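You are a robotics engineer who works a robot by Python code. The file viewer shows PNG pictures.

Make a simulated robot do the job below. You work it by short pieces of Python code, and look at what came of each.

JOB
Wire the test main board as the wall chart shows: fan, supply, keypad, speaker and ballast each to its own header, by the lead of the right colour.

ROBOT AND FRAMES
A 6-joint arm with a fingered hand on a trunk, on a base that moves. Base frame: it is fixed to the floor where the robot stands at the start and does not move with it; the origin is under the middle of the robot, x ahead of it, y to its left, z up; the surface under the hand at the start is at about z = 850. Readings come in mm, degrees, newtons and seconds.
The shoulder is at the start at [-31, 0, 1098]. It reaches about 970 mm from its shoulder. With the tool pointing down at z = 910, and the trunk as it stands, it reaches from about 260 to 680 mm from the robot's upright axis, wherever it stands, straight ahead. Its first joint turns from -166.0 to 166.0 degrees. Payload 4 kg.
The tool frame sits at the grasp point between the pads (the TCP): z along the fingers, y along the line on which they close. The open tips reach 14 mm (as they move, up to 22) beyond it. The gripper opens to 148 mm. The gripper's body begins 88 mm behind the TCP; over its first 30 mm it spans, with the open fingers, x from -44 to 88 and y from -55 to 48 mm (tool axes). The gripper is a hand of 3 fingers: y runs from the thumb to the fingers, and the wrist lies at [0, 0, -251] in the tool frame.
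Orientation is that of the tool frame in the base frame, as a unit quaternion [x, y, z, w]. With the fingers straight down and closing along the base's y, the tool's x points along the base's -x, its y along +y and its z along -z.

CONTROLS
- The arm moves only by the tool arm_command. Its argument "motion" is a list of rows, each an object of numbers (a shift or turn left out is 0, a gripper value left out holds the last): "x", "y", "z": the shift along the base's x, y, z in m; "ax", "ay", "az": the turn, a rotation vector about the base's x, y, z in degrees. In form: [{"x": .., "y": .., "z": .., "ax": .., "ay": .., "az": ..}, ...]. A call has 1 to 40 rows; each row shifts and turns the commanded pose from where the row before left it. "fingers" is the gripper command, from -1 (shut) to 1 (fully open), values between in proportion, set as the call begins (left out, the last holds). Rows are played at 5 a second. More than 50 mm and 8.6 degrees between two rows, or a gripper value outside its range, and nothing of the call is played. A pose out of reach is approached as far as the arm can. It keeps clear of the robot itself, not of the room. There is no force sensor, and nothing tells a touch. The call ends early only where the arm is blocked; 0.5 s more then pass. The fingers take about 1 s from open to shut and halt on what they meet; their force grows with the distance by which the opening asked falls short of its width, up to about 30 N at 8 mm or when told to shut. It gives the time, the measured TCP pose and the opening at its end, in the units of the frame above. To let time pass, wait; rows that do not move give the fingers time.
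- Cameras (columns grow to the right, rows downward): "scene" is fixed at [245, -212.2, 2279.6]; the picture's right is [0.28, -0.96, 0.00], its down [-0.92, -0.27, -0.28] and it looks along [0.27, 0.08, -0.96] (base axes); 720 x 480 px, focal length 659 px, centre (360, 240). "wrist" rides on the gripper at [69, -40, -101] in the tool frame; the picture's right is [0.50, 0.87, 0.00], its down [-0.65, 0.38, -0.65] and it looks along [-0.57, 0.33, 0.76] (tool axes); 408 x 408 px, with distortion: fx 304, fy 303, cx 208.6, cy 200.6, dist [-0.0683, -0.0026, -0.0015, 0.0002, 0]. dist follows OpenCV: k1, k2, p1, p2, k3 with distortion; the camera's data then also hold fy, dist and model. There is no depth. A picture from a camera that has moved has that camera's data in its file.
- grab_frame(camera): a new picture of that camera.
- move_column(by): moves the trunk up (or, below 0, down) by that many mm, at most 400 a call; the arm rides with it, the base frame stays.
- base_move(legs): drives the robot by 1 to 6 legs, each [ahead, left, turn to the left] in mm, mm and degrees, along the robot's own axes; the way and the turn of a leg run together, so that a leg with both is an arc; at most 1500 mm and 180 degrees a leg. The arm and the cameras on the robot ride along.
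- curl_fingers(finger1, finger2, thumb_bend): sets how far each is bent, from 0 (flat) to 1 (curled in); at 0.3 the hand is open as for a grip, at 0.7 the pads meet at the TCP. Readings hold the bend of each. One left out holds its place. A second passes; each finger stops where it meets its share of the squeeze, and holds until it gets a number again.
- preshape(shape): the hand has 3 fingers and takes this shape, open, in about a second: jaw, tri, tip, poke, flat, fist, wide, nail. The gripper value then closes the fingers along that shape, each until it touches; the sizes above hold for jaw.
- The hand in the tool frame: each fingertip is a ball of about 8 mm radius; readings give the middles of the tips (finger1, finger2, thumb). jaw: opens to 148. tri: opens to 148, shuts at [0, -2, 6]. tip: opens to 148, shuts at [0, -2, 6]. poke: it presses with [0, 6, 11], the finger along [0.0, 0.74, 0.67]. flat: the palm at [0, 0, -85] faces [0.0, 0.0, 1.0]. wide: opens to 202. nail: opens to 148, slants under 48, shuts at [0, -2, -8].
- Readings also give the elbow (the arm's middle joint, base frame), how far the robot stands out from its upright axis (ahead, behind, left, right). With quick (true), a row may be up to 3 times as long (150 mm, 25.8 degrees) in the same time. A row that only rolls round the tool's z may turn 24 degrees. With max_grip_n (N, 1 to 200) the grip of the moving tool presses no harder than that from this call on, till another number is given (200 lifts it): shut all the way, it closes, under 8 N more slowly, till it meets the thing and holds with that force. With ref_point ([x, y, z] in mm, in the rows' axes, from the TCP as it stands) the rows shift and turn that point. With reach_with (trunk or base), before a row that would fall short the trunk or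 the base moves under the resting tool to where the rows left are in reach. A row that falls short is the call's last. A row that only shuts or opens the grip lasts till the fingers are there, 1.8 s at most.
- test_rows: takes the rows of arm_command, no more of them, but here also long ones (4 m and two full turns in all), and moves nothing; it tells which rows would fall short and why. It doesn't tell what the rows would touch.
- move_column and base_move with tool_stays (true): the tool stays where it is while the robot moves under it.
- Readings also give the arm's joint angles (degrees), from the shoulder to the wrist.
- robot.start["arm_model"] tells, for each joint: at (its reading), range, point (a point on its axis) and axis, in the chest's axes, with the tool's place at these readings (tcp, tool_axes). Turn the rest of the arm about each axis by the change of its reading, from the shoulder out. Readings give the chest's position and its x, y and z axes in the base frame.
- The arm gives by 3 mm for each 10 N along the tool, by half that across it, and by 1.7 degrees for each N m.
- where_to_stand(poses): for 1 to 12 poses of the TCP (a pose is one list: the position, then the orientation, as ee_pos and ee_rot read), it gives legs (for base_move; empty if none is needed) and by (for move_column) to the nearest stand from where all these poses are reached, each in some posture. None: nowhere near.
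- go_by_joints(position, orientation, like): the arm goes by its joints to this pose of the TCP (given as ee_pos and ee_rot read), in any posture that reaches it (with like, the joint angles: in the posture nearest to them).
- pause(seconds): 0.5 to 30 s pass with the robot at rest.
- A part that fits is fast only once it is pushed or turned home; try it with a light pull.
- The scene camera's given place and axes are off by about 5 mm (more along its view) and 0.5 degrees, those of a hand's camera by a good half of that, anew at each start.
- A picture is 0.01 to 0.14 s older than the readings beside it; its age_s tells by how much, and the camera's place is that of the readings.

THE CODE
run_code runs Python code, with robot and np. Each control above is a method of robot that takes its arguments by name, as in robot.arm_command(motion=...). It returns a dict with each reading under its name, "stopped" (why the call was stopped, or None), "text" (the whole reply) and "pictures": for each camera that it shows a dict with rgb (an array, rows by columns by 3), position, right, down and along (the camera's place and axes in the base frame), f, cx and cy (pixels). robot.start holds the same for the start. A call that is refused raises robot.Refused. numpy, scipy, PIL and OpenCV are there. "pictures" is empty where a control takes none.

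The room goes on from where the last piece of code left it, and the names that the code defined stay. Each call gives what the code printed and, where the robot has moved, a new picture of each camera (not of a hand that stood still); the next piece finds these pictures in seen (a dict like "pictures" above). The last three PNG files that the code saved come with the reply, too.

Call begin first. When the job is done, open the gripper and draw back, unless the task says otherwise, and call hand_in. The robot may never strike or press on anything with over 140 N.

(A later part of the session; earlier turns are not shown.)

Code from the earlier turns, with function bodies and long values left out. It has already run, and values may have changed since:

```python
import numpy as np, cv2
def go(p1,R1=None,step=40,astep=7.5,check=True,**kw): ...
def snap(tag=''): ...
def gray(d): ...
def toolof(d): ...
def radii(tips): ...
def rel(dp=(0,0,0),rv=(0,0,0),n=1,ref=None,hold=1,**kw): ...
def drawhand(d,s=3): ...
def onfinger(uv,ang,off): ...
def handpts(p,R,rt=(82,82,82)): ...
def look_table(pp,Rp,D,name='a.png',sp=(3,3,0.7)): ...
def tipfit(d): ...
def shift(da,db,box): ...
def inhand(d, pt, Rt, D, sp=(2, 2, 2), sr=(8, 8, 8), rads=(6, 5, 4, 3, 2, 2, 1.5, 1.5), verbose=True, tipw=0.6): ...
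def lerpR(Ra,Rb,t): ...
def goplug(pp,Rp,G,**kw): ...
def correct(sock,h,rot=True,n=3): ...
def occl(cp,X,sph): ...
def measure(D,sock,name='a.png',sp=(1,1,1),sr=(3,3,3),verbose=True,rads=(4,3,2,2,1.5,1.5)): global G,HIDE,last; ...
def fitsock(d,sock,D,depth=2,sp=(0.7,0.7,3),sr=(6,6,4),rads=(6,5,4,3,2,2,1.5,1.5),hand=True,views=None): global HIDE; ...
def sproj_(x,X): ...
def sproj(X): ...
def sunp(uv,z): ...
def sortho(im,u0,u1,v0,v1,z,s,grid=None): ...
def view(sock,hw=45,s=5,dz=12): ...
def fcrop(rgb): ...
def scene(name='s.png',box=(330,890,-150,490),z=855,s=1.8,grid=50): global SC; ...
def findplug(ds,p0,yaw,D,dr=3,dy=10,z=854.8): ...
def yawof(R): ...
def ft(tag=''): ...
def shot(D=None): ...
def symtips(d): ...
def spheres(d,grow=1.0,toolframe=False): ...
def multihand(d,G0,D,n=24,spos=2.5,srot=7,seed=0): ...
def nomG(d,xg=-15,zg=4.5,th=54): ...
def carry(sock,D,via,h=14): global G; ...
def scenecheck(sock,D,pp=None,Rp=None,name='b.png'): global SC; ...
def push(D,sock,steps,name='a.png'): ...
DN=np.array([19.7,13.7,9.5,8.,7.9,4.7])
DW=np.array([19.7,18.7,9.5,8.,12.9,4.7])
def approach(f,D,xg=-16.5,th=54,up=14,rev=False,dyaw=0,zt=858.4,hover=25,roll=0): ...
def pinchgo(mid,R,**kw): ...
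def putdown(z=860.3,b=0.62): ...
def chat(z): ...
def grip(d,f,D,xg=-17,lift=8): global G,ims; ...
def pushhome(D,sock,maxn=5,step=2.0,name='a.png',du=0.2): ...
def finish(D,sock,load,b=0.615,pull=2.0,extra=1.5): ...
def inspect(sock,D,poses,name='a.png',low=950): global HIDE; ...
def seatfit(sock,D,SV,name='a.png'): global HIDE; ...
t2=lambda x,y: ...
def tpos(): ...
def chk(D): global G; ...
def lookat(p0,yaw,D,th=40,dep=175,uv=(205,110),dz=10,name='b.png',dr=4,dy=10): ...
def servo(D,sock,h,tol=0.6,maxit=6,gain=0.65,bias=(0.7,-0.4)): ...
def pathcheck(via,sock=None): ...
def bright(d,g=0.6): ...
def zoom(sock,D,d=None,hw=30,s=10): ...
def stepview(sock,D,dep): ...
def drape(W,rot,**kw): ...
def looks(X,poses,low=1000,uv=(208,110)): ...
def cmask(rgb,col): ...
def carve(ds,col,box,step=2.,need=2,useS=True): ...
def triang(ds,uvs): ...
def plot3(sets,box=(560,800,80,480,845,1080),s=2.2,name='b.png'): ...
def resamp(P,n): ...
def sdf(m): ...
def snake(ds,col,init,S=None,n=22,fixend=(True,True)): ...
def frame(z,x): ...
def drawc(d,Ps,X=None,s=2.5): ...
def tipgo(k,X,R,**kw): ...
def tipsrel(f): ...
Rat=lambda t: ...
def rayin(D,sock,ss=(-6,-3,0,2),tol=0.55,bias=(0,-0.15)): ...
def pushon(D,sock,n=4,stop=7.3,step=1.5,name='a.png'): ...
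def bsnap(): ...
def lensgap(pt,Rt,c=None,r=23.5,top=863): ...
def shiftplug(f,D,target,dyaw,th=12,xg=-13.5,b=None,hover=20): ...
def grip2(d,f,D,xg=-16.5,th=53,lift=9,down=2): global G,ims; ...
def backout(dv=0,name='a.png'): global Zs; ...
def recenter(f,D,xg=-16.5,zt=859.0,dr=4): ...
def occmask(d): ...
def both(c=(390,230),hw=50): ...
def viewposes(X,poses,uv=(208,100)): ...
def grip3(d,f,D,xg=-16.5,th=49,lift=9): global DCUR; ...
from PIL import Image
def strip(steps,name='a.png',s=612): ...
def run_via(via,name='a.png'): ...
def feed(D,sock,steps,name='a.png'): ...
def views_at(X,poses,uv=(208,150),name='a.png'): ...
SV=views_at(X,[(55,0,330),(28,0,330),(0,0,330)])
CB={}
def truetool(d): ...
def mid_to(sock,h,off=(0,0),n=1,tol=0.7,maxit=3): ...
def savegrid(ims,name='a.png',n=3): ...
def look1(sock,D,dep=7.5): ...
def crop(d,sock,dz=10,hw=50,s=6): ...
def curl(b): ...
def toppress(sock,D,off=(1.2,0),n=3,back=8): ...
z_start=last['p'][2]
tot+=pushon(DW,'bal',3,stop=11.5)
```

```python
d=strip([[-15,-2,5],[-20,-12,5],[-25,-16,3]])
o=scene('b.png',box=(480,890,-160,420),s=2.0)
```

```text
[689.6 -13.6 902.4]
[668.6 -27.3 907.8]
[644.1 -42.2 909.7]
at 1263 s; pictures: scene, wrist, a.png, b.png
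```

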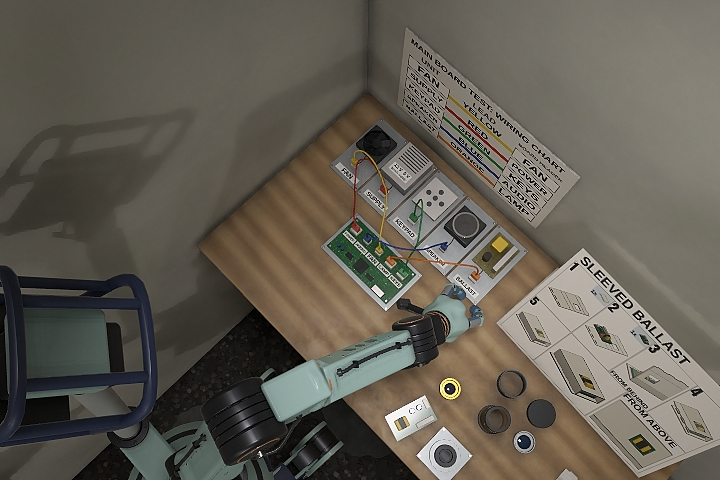

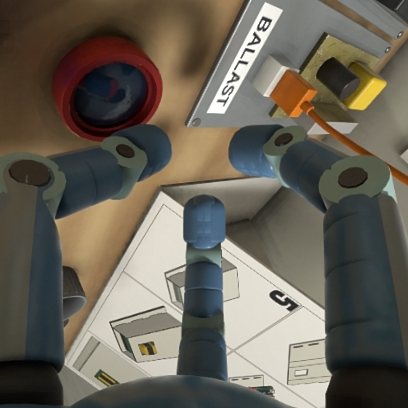

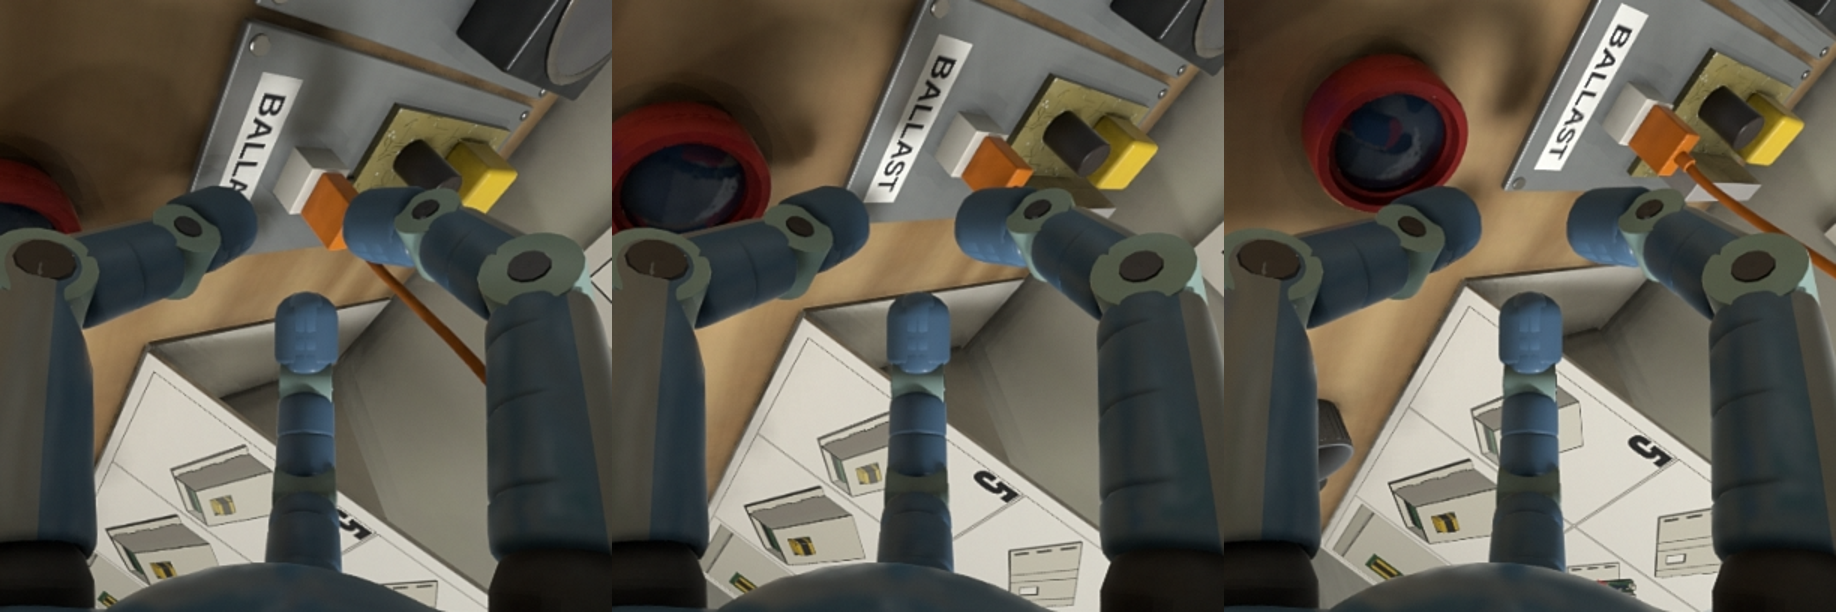

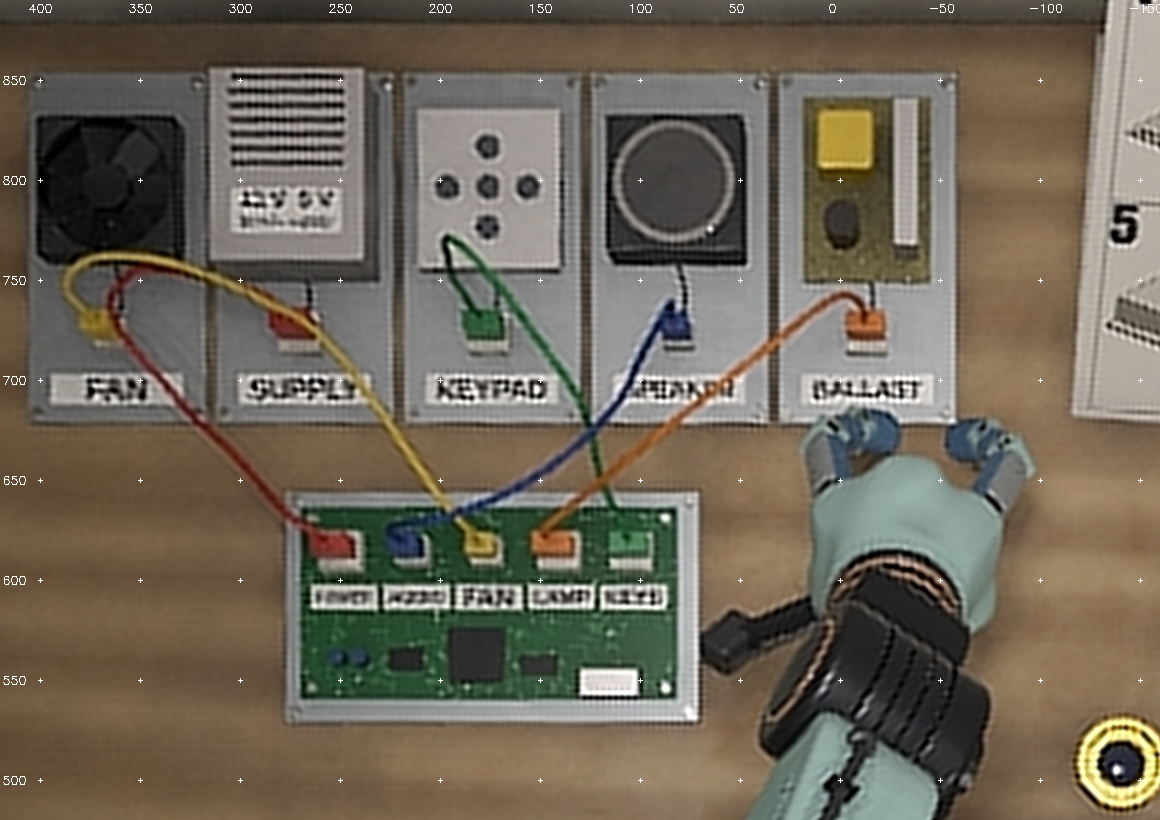

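```python
rel([-40,0,12],n=3); rel([-45,10,0],n=3)
d=snap(); p=d['p'].copy()
go(np.array([558,62,918.]),d['R']); rel(hold=2)
d=snap(); truetool(d); fitsock(d,'KEYS',DN,depth=8,hand=False); ims=[crop(d,'KEYS')]
d=mid_to('KEYS',31,off=(-35,0),maxit=1); d=snap(); truetool(d); fitsock(d,'LAMP',DW,depth=8,hand=False); ims.append(crop(d,'LAMP'))
d=mid_to('KEYS',29.5,off=(-8,0),maxit=1); d,im=look1('KEYS',DN,8); ims.append(im)
fitsock(d,'LAMP',DW,depth=8,hand=False); ims.append(crop(d,'LAMP'))
savegrid(ims,n=2)
```

```text
fit: n 20 score 11.4 med 0.48 sd [0.46, 0.27, 0.63, 0.99, 1.79, 2.2]
KEYS nose-socket [0.02, 0.08, -7.14] lean [-2.8, -2.1, -2.7] tips [[-44.9, 28.2, 33.8], [-44.4, 65.4, 34.8], [-24.0, 45.4, 62.6]]
 err [  7.   42.9 -10.3] nloc 39
fit: n 55 score 42.8 med 0.22 sd [0.37, 0.17, 0.37, 0.75, 1.26, 1.29]
LAMP nose-socket [0.15, 0.07, -8.31] lean [-1.2, -0.3, -1.3] tips [[-31.1, 19.0, 30.6], [-31.6, 56.1, 32.6], [-9.7, 36.1, 59.2]]
 err [28.2  0.4  3. ] nloc 77
  tips-sock [[-3.0, 18.8, 34.4], [-5.8, -18.3, 35.6]] tool z 910.0
fit: n 27 score 13.3 med 0.54 sd [0.46, 0.35, 0.96, 1.82, 2.26, 1.86]
KEYS nose-socket [0.2, 0.29, -7.74] lean [-2.2, -0.8, -0.4] tips [[-34.8, -16.9, 2.7], [-34.7, 20.3, 5.3], [-13.4, -0.5, 31.8]]
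fit: n 51 score 45.5 med 0.11 sd [0.33, 0.18, 0.34, 0.73, 1.08, 1.27]
LAMP nose-socket [0.07, 0.04, -9.06] lean [0.2, 3.4, -0.9] tips [[-35.2, 17.2, 5.3], [-36.4, 54.3, 7.7], [-12.5, 34.7, 32.6]]
at 1271 s; pictures: scene, wrist, a.png
```

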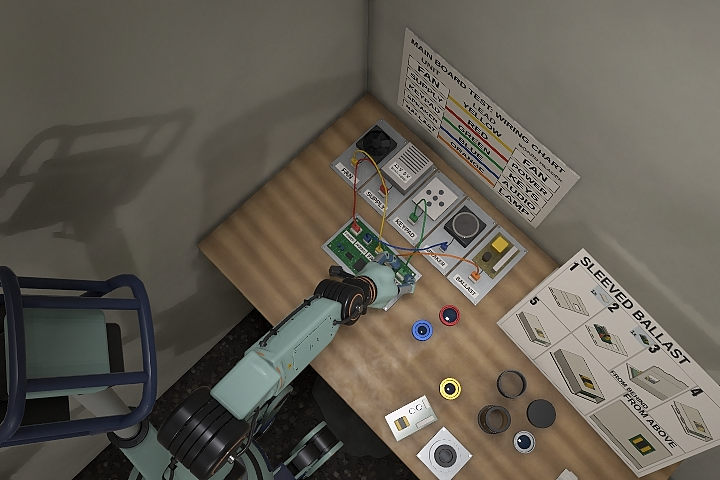

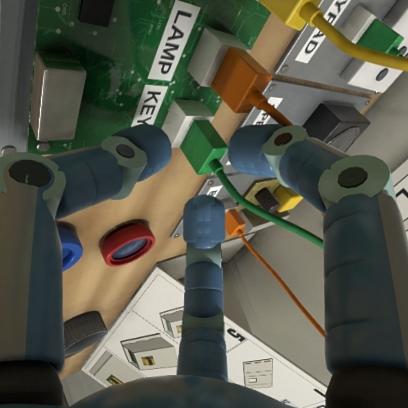

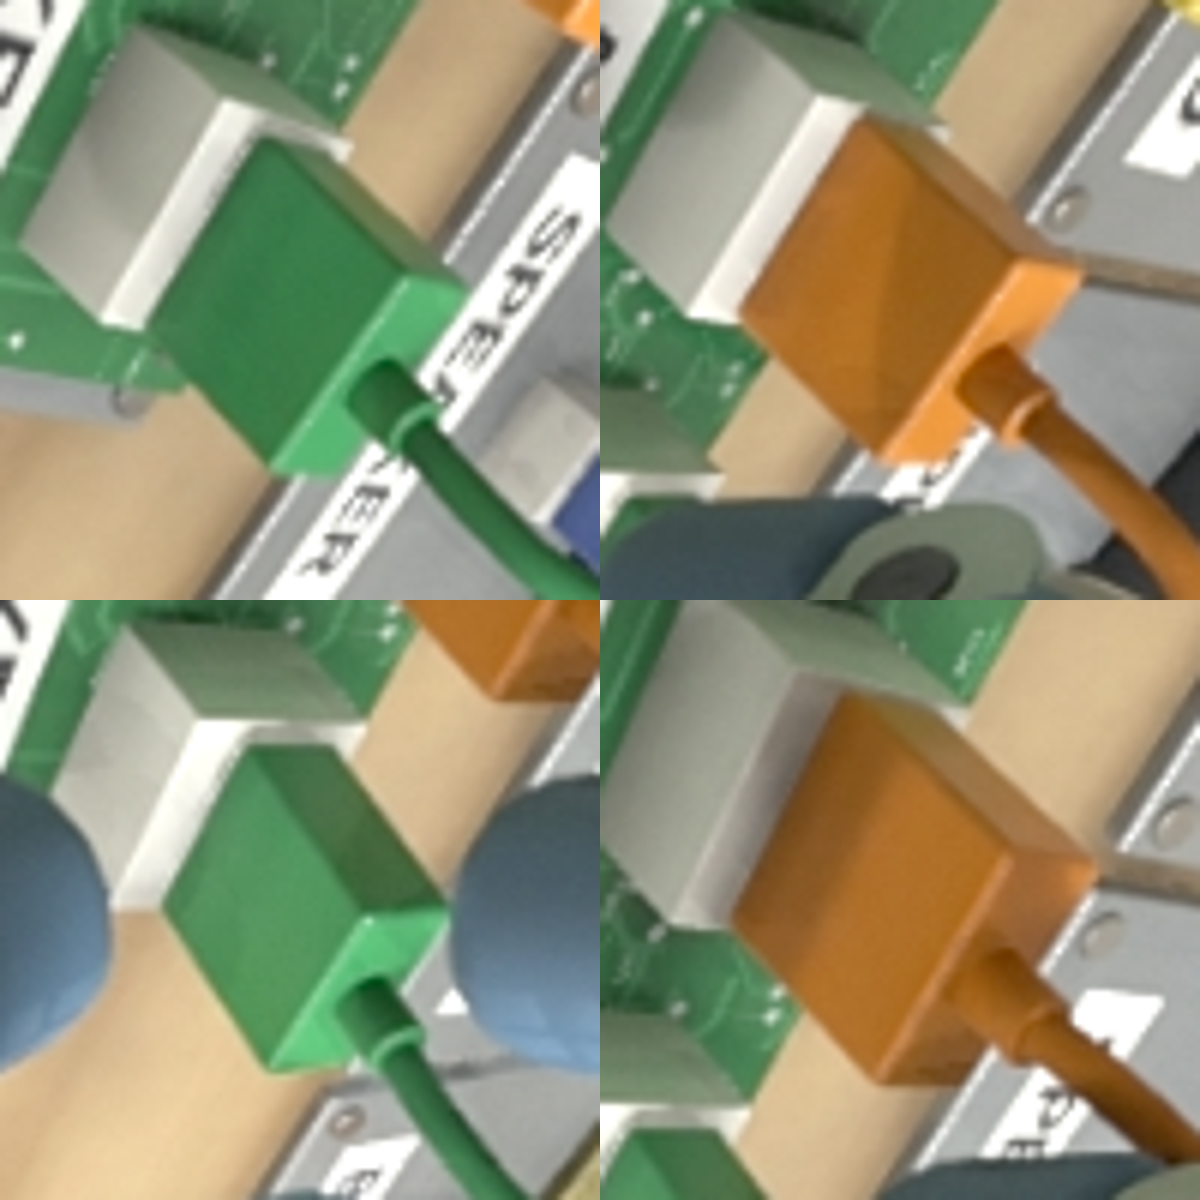

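```python
fitsock(d,'KEYS',DW,depth=8,hand=False)
d=toppress('KEYS',DW,off=(1.2,0),n=4)
```

```text
fit: n 55 score 41.3 med 0.27 sd [0.31, 0.28, 0.38, 0.85, 1.05, 1.02]
KEYS nose-socket [0.16, -0.03, -8.06] lean [2.5, -0.4, 3.3] tips [[-33.6, -20.9, 1.7], [-36.4, 15.9, 6.6], [-13.4, -4.7, 31.7]]
 err [ 9.3  0.3 -0.3] nloc 65
 err [ 0.2 -1.4  0.9] nloc 61
 err [-0.6  1.  -0.1] nloc 60
  tips-sock [[2.2, 8.0, 30.3], [0.9, -9.2, 30.0]] tool z 910.2
fit: n 32 score 28.3 med 0.13 sd [0.34, 0.3, 0.56, 1.33, 1.45, 1.21]
KEYS nose-socket [-0.09, -0.17, -8.77] lean [1.3, 3.4, 2.5] tips [[-31.0, -9.0, -0.3], [-30.9, 8.1, 1.7], [-12.7, -4.3, 23.0]]
 tips [[7.5, 4.7, 7.0], [-9.7, 4.8, 7.7]] sep 17.2 [0.69, 0.68, 0.61] z 910.4
  tips-sock [[1.7, 8.7, 29.7], [0.9, -7.4, 29.5]] tool z 909.1
fit: n 31 score 27.6 med 0.11 sd [0.35, 0.32, 0.68, 1.53, 1.64, 1.15]
KEYS nose-socket [-0.06, -0.13, -8.97] lean [1.0, 3.2, 2.4] tips [[-30.6, -9.4, 0.0], [-30.5, 6.6, 1.5], [-11.9, -4.2, 23.0]]
 tips [[8.1, 4.6, 6.3], [-8.0, 5.0, 7.1]] sep 16.1 [0.69, 0.69, 0.61] z 910.7
  tips-sock [[1.5, 8.9, 29.4], [0.5, -7.5, 30.0]] tool z 908.9
fit: n 32 score 28.1 med 0.09 sd [0.35, 0.32, 0.66, 1.46, 1.63, 1.16]
KEYS nose-socket [-0.07, -0.15, -8.93] lean [0.6, 3.1, 2.6] tips [[-30.3, -9.4, 0.1], [-31.0, 6.9, 1.8], [-11.7, -3.9, 22.6]]
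 tips [[8.4, 4.1, 6.1], [-8.0, 5.0, 6.1]] sep 16.4 [0.69, 0.69, 0.61] z 910.5
  tips-sock [[0.7, 7.3, 29.7], [-0.0, -7.4, 28.5]] tool z 908.2
fit: n 34 score 29.9 med 0.13 sd [0.37, 0.33, 0.91, 1.75, 1.95, 1.14]
KEYS nose-socket [-0.05, -0.17, -8.91] lean [0.6, 2.8, 2.9] tips [[-30.5, -7.8, 0.8], [-29.4, 6.8, 2.2], [-11.0, -3.5, 23.7]]
 tips [[7.4, 5.1, 5.7], [-7.3, 4.9, 7.2]] sep 14.8 [0.69, 0.69, 0.61] z 908.9
  tips-sock [[1.5, 7.0, 28.3], [0.5, -8.0, 28.3]] tool z 908.8
fit: n 32 score 27.6 med 0.13 sd [0.36, 0.33, 0.82, 1.62, 1.85, 1.17]
KEYS nose-socket [-0.05, -0.16, -9.01] lean [0.6, 2.3, 2.6] tips [[-29.3, -7.5, -0.3], [-29.4, 7.4, 1.3], [-11.9, -3.4, 22.9]]
 tips [[7.2, 4.1, 7.5], [-7.8, 4.5, 7.9]] sep 15.0 [0.7, 0.69, 0.61] z 909.4
  tips-sock [[5.8, 16.9, 30.9], [3.3, -18.8, 31.8]] tool z 906.8
fit: n 50 score 37.0 med 0.29 sd [0.3, 0.29, 0.4, 0.83, 1.05, 1.09]
KEYS nose-socket [0.12, -0.07, -8.35] lean [-0.6, 0.1, 2.3] tips [[-31.5, -16.4, -6.2], [-32.0, 19.2, -2.3], [-10.3, -3.0, 23.2]]
  tips-sock [[-3.2, 17.5, 32.7], [-5.7, -18.2, 33.6]] tool z 908.5
fit: n 48 score 35.5 med 0.27 sd [0.32, 0.28, 0.44, 0.91, 1.14, 1.12]
KEYS nose-socket [0.13, -0.06, -8.34] lean [-0.8, 0.1, 2.7] tips [[-33.3, -17.2, 2.6], [-33.7, 18.4, 6.7], [-12.0, -4.0, 32.1]]
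 tips [[17.4, 10.2, 6.0], [-18.4, 11.5, 6.2]] sep 35.8 [0.63, 0.63, 0.61] z 907.3
at 1280 s; pictures: scene, wrist, a.png
```

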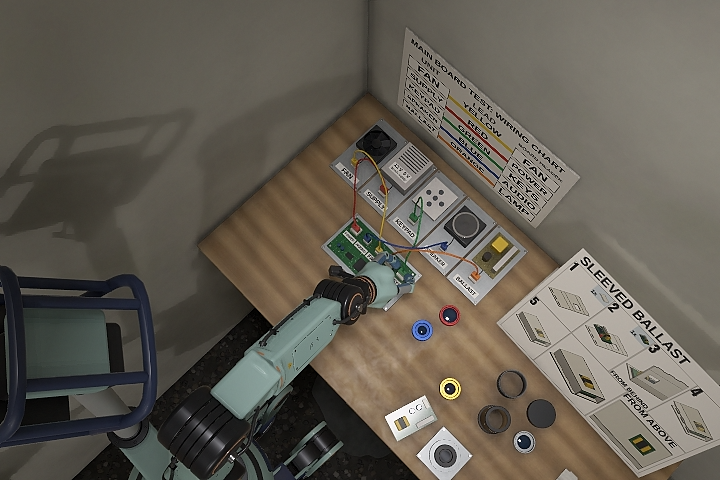

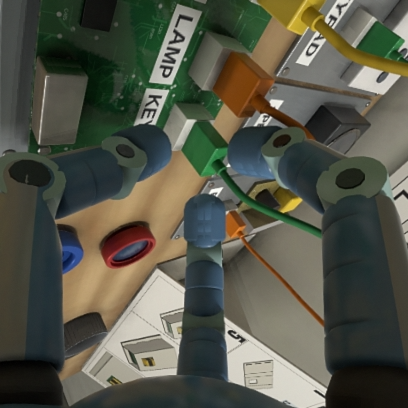

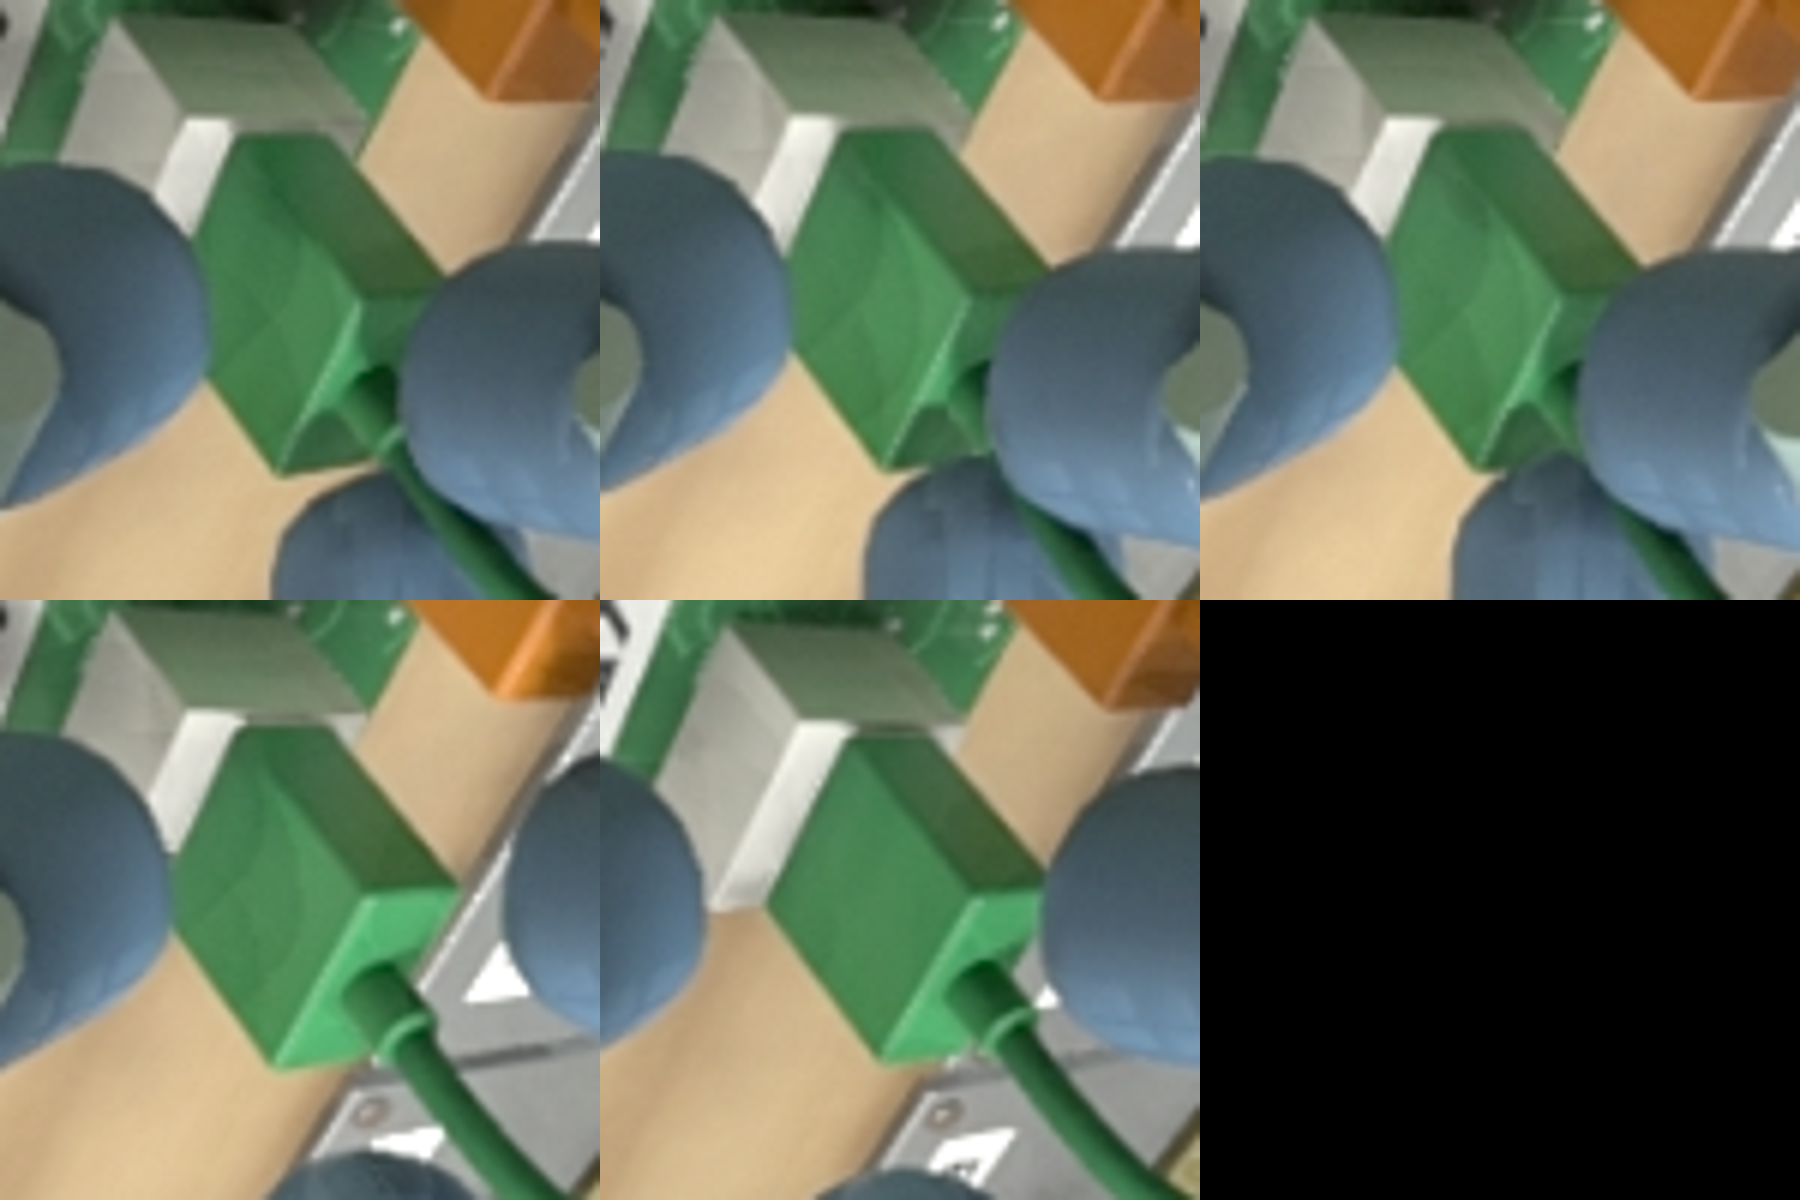

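```python
rel([-15,0,0],n=2); rel([-30,0,4],n=3)
d=snap(); Rb=d['R'].copy(); print(d['p'])
UV=[]
for v in (140,185,230,275,320,355):
    go(np.array([555,v,918.]),Rb); rel(hold=2); d=snap(); truetool(d); UV.append(d); print(v,d['nloc'])
savegrid([np.array(Image.fromarray(d['rgb']).resize((600,600),Image.BICUBIC)) for d in UV])
```

```text
[549.1 102.9 914.1]
140 103
185 127
230 156
275 121
320 96
355 45
at 1291 s; pictures: scene, wrist, a.png
```

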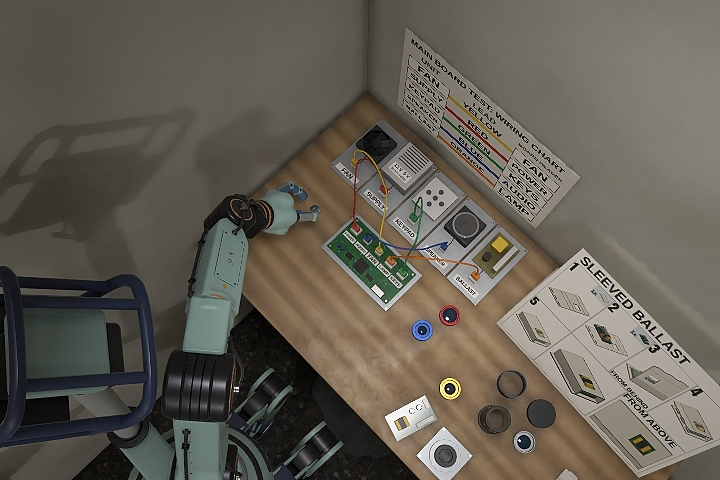

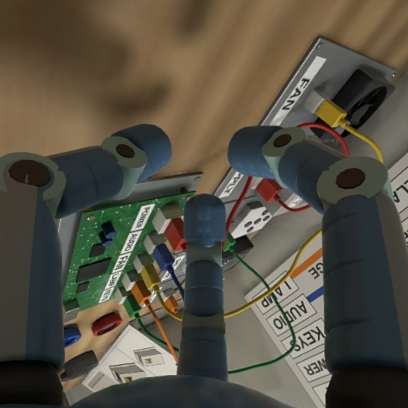

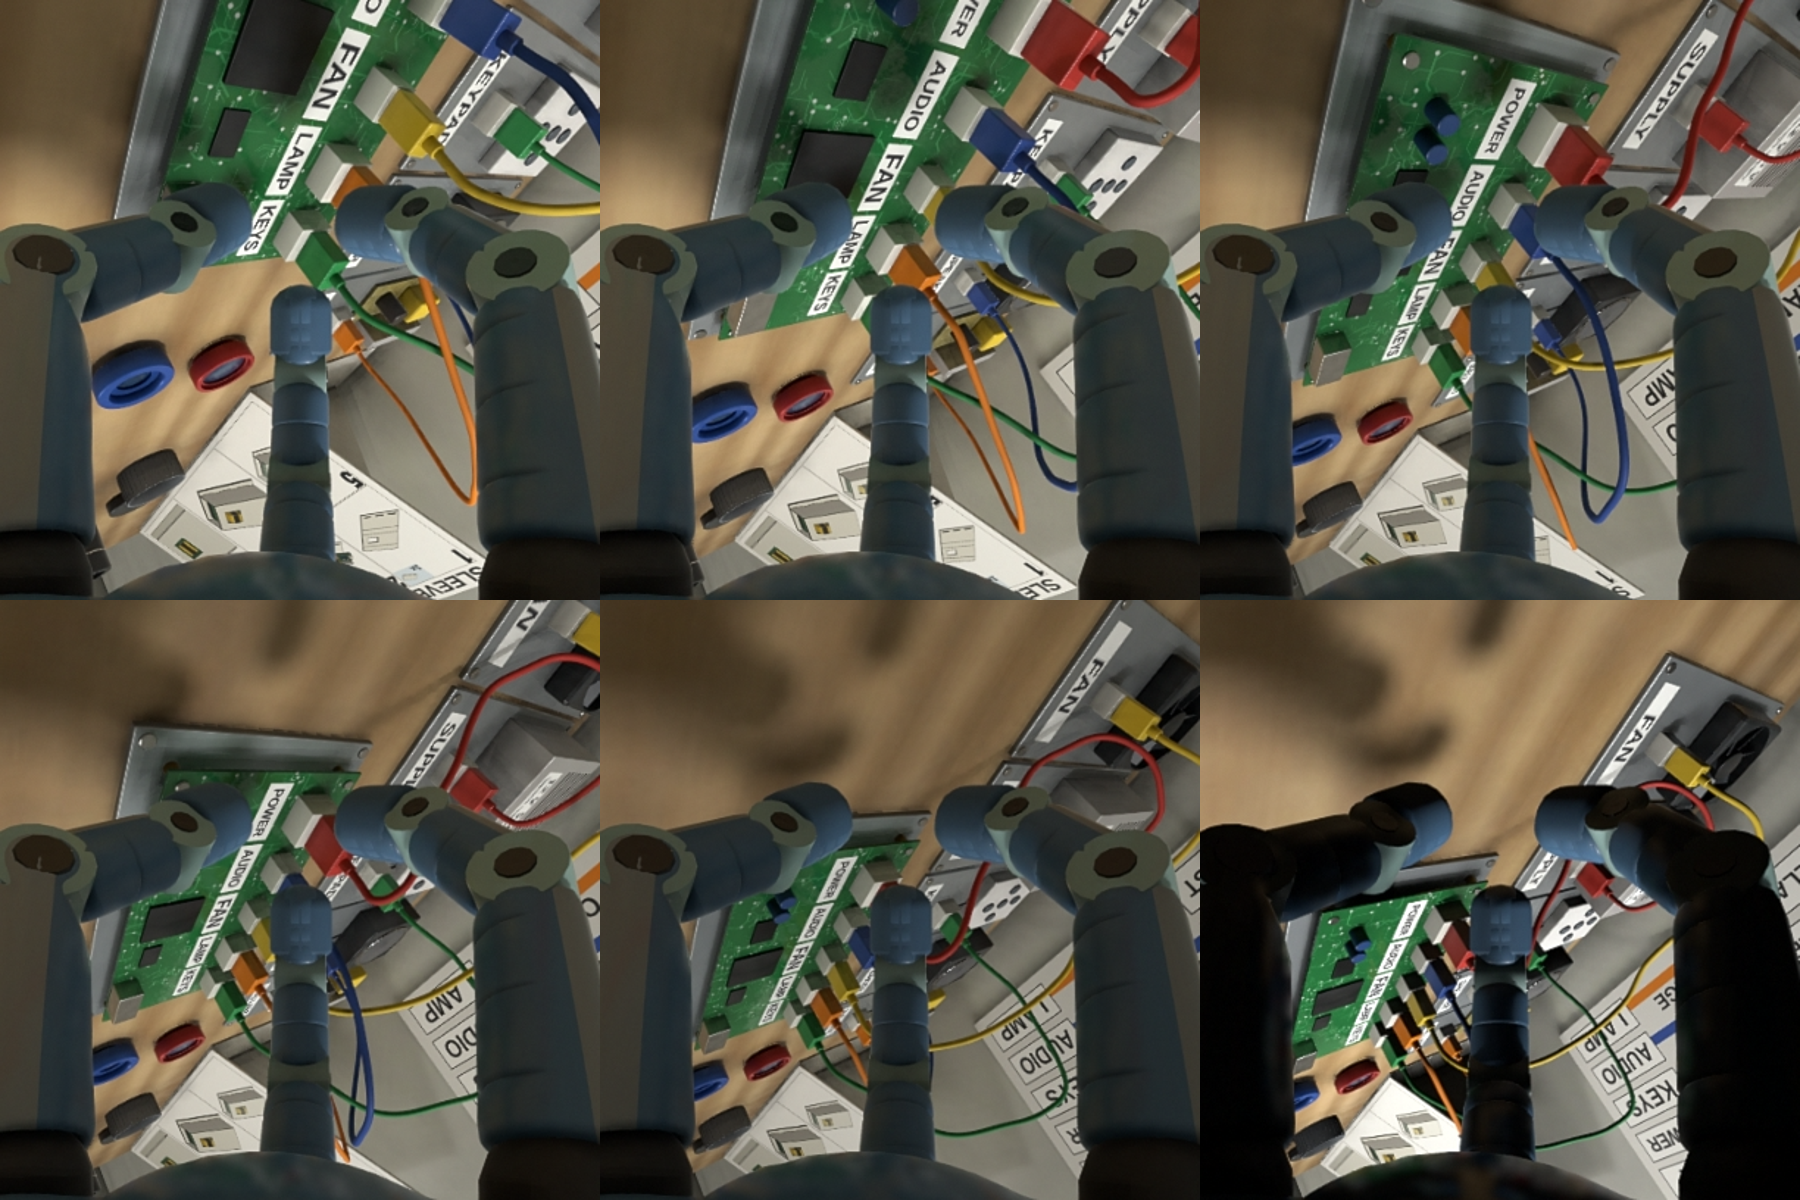

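```python
d=snap(); truetool(d); UV.append(d)
ims=[]
for sock,D,idx in (('fan',DN,(4,6)),('sup',DW,(2,3)),('key',DW,(0,1)),('spk',DN,(1,2)),('bal',DW,(0,))):
    for i in idx:
        try: fitsock(UV[i],sock,D,depth=8,hand=False)
        except Exception as e: print(sock,i,e)
        ims.append(crop(UV[i],sock,hw=25,s=10))
savegrid(ims,n=3)
```

```text
fit: n 45 score 39.4 med 0.13 sd [0.52, 0.19, 0.54, 0.92, 2.61, 1.62]
fan nose-socket [-0.02, -0.12, -7.23] lean [-3.5, -2.8, 1.9] tips [[-58.1, 24.5, 151.1], [-55.8, 60.9, 156.0], [-36.5, 37.8, 182.7]]
fit: n 38 score 31.6 med 0.14 sd [0.53, 0.27, 0.66, 1.23, 2.74, 2.4]
fan nose-socket [-0.03, -0.13, -7.68] lean [-3.0, -1.5, 1.0] tips [[-58.5, -7.0, 147.7], [-56.2, 29.5, 152.0], [-36.2, 6.9, 178.6]]
fit: n 44 score 36.3 med 0.19 sd [0.5, 0.21, 0.43, 0.92, 2.36, 1.6]
sup nose-socket [-0.01, -0.28, -7.66] lean [-1.6, -0.0, -5.4] tips [[-53.3, 35.4, 146.7], [-52.0, 72.2, 146.8], [-30.6, 53.3, 175.2]]
fit: n 26 score 23.8 med 0.09 sd [0.59, 0.27, 0.66, 1.4, 3.32, 2.2]
sup nose-socket [0.01, 0.02, -7.44] lean [-1.9, -0.7, -1.4] tips [[-55.3, -18.9, 151.9], [-53.8, 17.7, 155.0], [-33.0, -3.5, 182.1]]
fit: n 53 score 36.9 med 0.22 sd [0.49, 0.21, 0.52, 0.91, 2.3, 1.77]
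key nose-socket [0.0, -0.22, -7.4] lean [-1.2, -3.5, -4.0] tips [[-60.9, 28.3, 146.4], [-60.0, 65.0, 147.5], [-40.2, 45.6, 176.6]]
fit: n 26 score 19.9 med 0.21 sd [0.58, 0.28, 0.75, 1.49, 3.21, 2.28]
key nose-socket [-0.02, -0.06, -8.11] lean [-0.1, -1.2, 0.3] tips [[-54.8, -27.2, 148.5], [-54.5, 9.4, 152.4], [-33.3, -11.7, 179.2]]
fit: n 33 score 23.8 med 0.15 sd [0.61, 0.48, 0.74, 2.96, 3.72, 3.1]
spk nose-socket [0.02, 0.03, -7.64] lean [1.6, 2.0, 2.0] tips [[-42.3, -127.3, 147.5], [-42.9, -90.8, 152.4], [-19.5, -112.0, 177.3]]
fit: n 29 score 21.5 med 0.19 sd [0.56, 0.54, 0.72, 3.34, 3.46, 2.92]
spk nose-socket [0.05, 0.06, -7.5] lean [1.6, 2.6, 1.6] tips [[-42.1, -174.1, 146.7], [-42.6, -137.6, 151.4], [-18.9, -158.6, 176.2]]
fit: n 37 score 27.8 med 0.24 sd [0.45, 0.45, 0.6, 2.28, 2.64, 2.21]
bal nose-socket [-0.05, -0.08, -7.98] lean [-1.1, -1.9, 0.2] tips [[-61.1, -171.0, 148.6], [-60.3, -134.4, 152.5], [-39.7, -155.8, 179.5]]
at 1291 s; pictures: a.png
```

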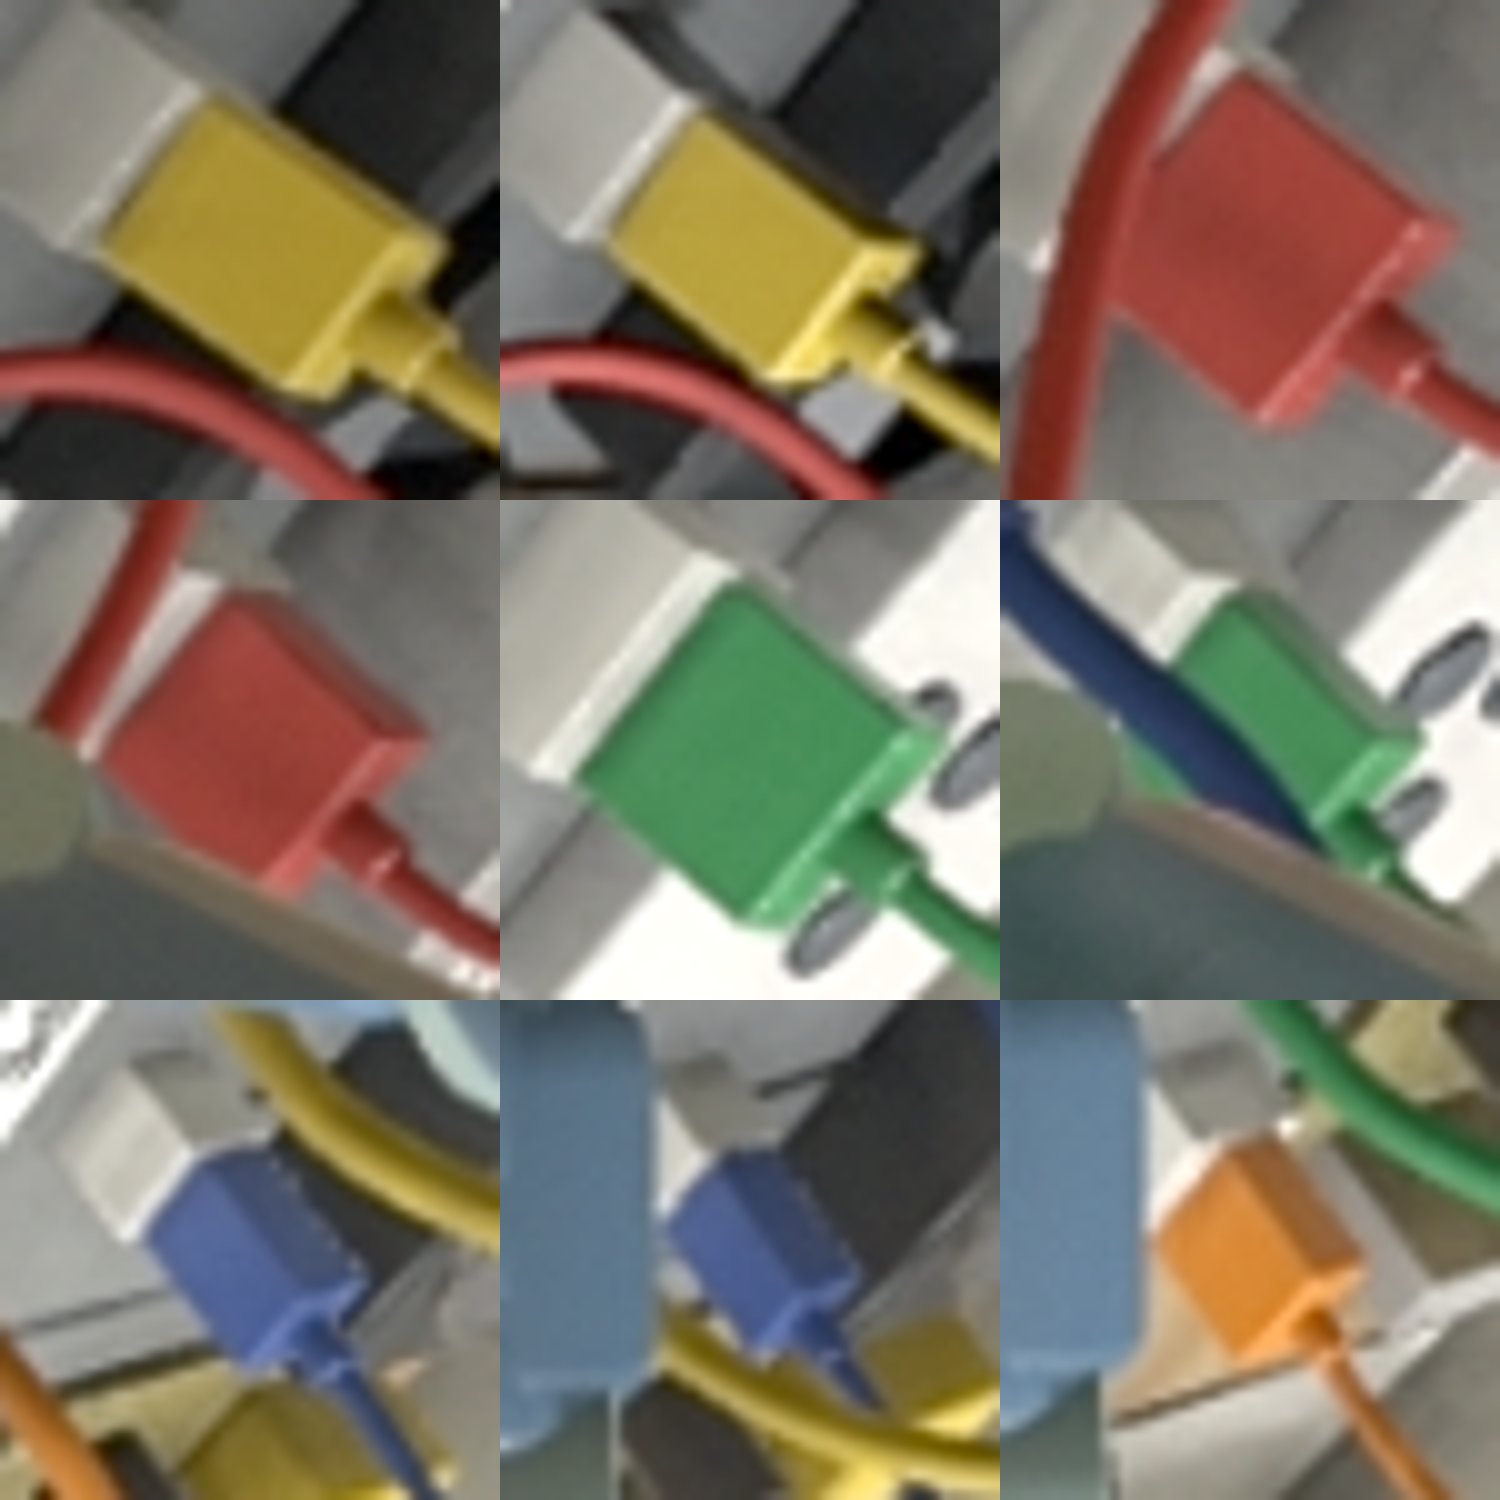

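```python
Sc=robot.grab_frame(camera='scene'); Sc=Sc['pictures']['scene'] if 'pictures' in Sc else Sc
inits2={'r':[[610.8,245.5,905],[613,255,922],[630,275,915],[670,310,905],[705,335,915],[722,335,935],[728,300,940],[724,273,920],[721.2,267.7,895]],
 'y':CB['y'],'g':CB['g'],'b':CB['b'],'o':[[610.8,137.5,905],[615,128,950],[635,95,990],[670,45,1000],[705,0,965],[720,-12,925],[720.8,-14.7,895]]}
VV=[UV[i] for i in (1,2,3,4,6)]
for c_,ini in inits2.items():
    CB[c_]=snake(VV,c_,np.array(ini,float),Sc['rgb']); print(c_,np.round(CB[c_]).astype(int).tolist())
Image.fromarray(np.hstack([drawc(d,list(CB.values()),s=1.5) for d in (VV[1],VV[3],VV[4])])).save('a.png')
```

```text
r len 284.0
r [[611, 245, 905], [610, 247, 917], [614, 255, 924], [621, 264, 922], [628, 271, 914], [635, 277, 905], [643, 283, 897], [651, 291, 895], [659, 298, 905], [666, 306, 917], [675, 313, 927], [685, 323, 931], [696, 332, 930], [709, 339, 927], [722, 339, 923], [732, 333, 922], [735, 320, 922], [732, 307, 922], [727, 294, 920], [722, 282, 915], [719, 272, 906], [721, 268, 895]]
y len 326.0
y [[610, 173, 904], [609, 172, 918], [612, 174, 932], [620, 181, 942], [629, 190, 950], [640, 199, 955], [652, 208, 959], [664, 219, 960], [676, 230, 960], [688, 242, 958], [698, 253, 952], [708, 265, 947], [718, 278, 944], [726, 292, 944], [731, 307, 949], [732, 322, 953], [727, 336, 953], [719, 347, 948], [714, 355, 936], [714, 360, 923], [718, 364, 909], [721, 363, 895]]
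g len 318.0
g [[611, 102, 904], [611, 105, 919], [614, 109, 932], [620, 113, 945], [629, 115, 958], [637, 115, 971], [646, 115, 984], [656, 117, 995], [667, 124, 1003], [677, 134, 1008], [686, 144, 1012], [698, 153, 1017], [711, 162, 1018], [722, 169, 1012], [729, 172, 999], [732, 173, 984], [734, 174, 968], [732, 177, 952], [729, 179, 938], [725, 178, 924], [722, 176, 910], [721, 173, 895]]
b len 355.0
b [[610, 210, 904], [608, 212, 920], [605, 212, 936], [602, 208, 952], [599, 201, 967], [599, 189, 980], [600, 175, 989], [605, 160, 994], [612, 144, 996], [622, 129, 998], [633, 116, 999], [646, 104, 1001], [660, 93, 1000], [674, 85, 993], [687, 80, 982], [696, 79, 967], [702, 80, 951], [707, 82, 934], [710, 85, 917], [712, 88, 901], [715, 88, 887], [721, 79, 894]]
o len 298.0
o [[611, 138, 904], [614, 135, 917], [618, 130, 930], [619, 125, 942], [620, 119, 954], [623, 112, 967], [627, 103, 978], [633, 93, 987], [639, 82, 994], [646, 70, 1000], [653, 58, 1003], [661, 47, 1003], [670, 37, 998], [678, 30, 989], [685, 25, 978], [691, 21, 965], [696, 16, 953], [701, 9, 942], [706, 3, 930], [711, -4, 919], [715, -10, 907], [721, -15, 895]]
at 1291 s; pictures: a.png
```

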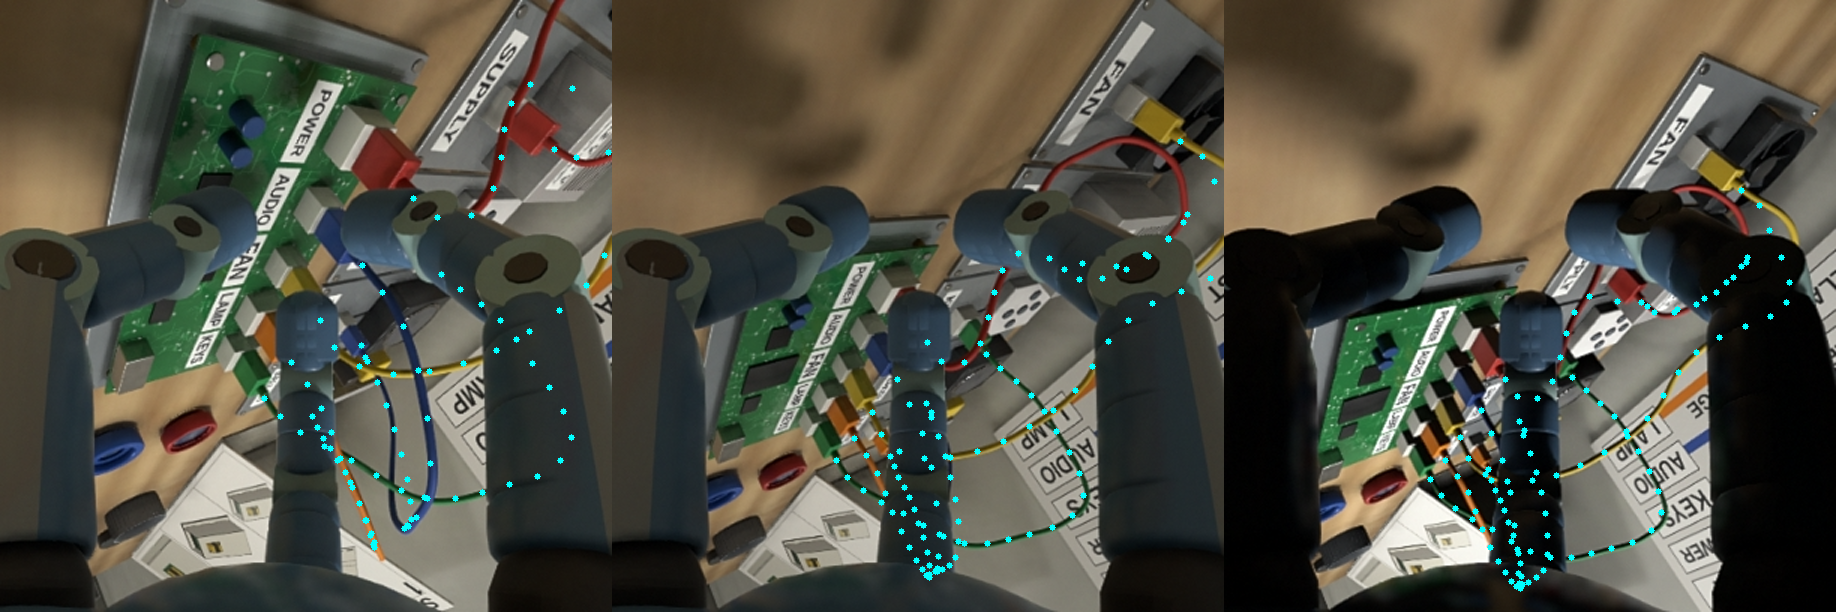

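```python
ini=[[610.8,245.5,905],[612,250,920],[622,265,922],[645,287,900],[680,318,872],[712,345,870],[732,355,893],[737,340,922],[732,305,930],[723,275,915],[721.2,267.7,895]]
CB['r']=snake(VV+SV,'r',np.array(ini,float),Sc['rgb']); print(np.round(CB['r']).astype(int).tolist())
Image.fromarray(np.hstack([drawc(d,[CB['r']],s=1.5) for d in (VV[2],VV[3],SV[1])])).save('a.png')
```

```text
r len 311.0
[[610, 246, 905], [611, 249, 919], [618, 260, 922], [626, 270, 916], [635, 278, 906], [644, 286, 898], [654, 294, 890], [663, 303, 882], [672, 313, 874], [681, 322, 869], [692, 332, 868], [703, 341, 870], [714, 349, 877], [723, 352, 888], [730, 349, 900], [734, 340, 911], [735, 328, 919], [734, 314, 922], [732, 299, 921], [729, 285, 917], [725, 273, 909], [721, 268, 895]]
at 1291 s; pictures: a.png
```

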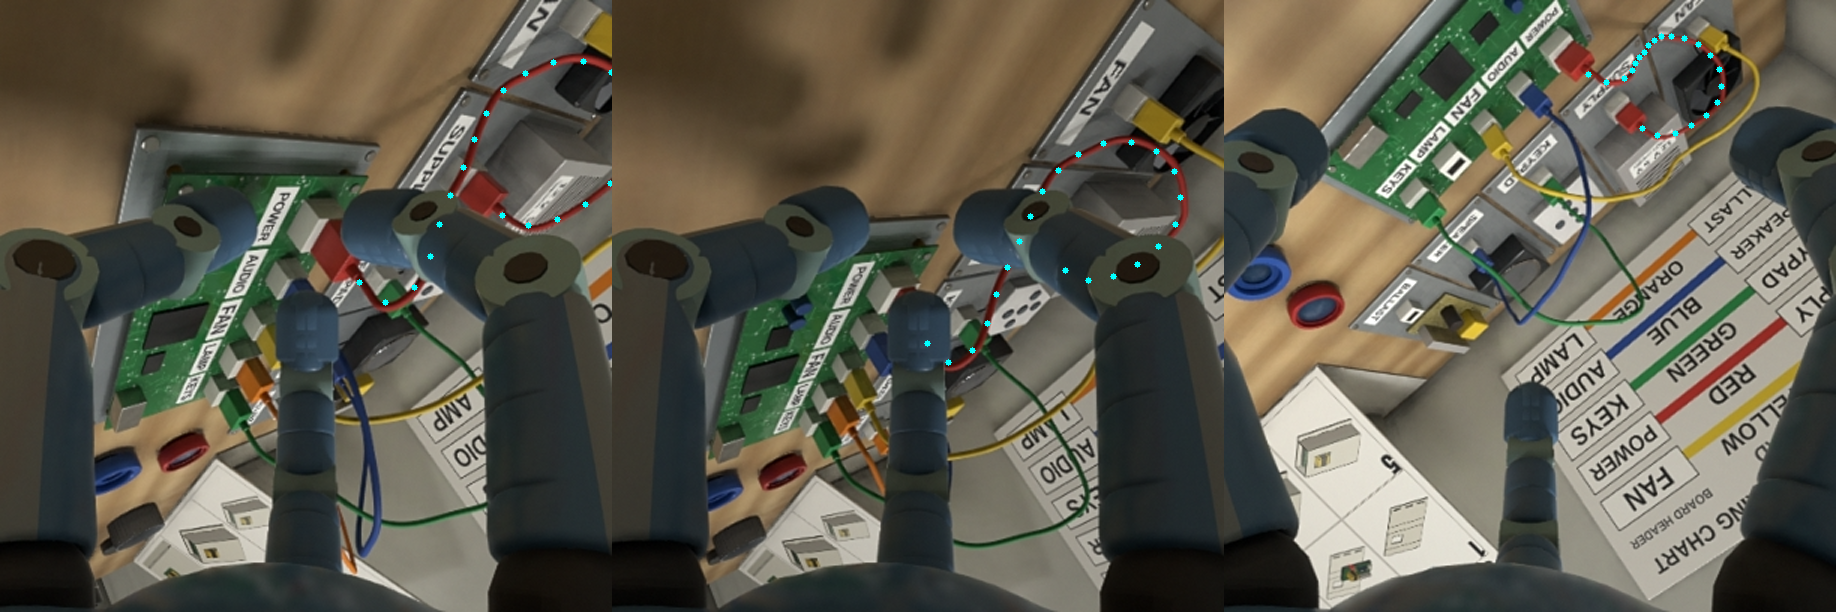

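```python
ims=[]
d=mid_to('fan',31,off=(-90,0),maxit=1)
d=mid_to('fan',30,off=(-45,0),maxit=1); ims.append(np.array(Image.fromarray(d['rgb']).resize((600,600),Image.BICUBIC)))
d=mid_to('fan',29.5,off=(-22,0),maxit=1); d,im=look1('fan',DN,8); ims.append(im)
d=mid_to('fan',29.5,off=(-8,0),maxit=1); d,im=look1('fan',DN,8); ims.append(im)
savegrid(ims)
```

```text
err [ 65.8  10.3 -17.8] nloc 43
 err [46.9 -0.5  0.2] nloc 22
 err [20.8 -0.6  0.6] nloc 17
  tips-sock [[-16.3, 18.4, 36.4], [-19.9, -18.2, 35.8]] tool z 901.0
fit: n 34 score 24.9 med 0.24 sd [0.55, 0.41, 0.85, 2.69, 3.3, 1.63]
fan nose-socket [0.02, -0.05, -8.01] lean [-1.2, 2.9, 1.3] tips [[-35.9, -17.9, 18.2], [-34.4, 18.6, 22.6], [-11.6, -3.5, 47.3]]
 err [14.6 -0.5 -1.2] nloc 48
  tips-sock [[-1.8, 17.6, 34.6], [-5.5, -19.0, 34.1]] tool z 899.2
fit: n 49 score 35.5 med 0.21 sd [0.34, 0.31, 0.65, 1.3, 1.57, 1.19]
fan nose-socket [0.06, -0.06, -7.72] lean [-3.3, 0.6, 1.8] tips [[-35.3, -15.2, 1.8], [-32.6, 21.2, 6.6], [-11.8, -1.9, 32.1]]
at 1297 s; pictures: scene, wrist, a.png
```

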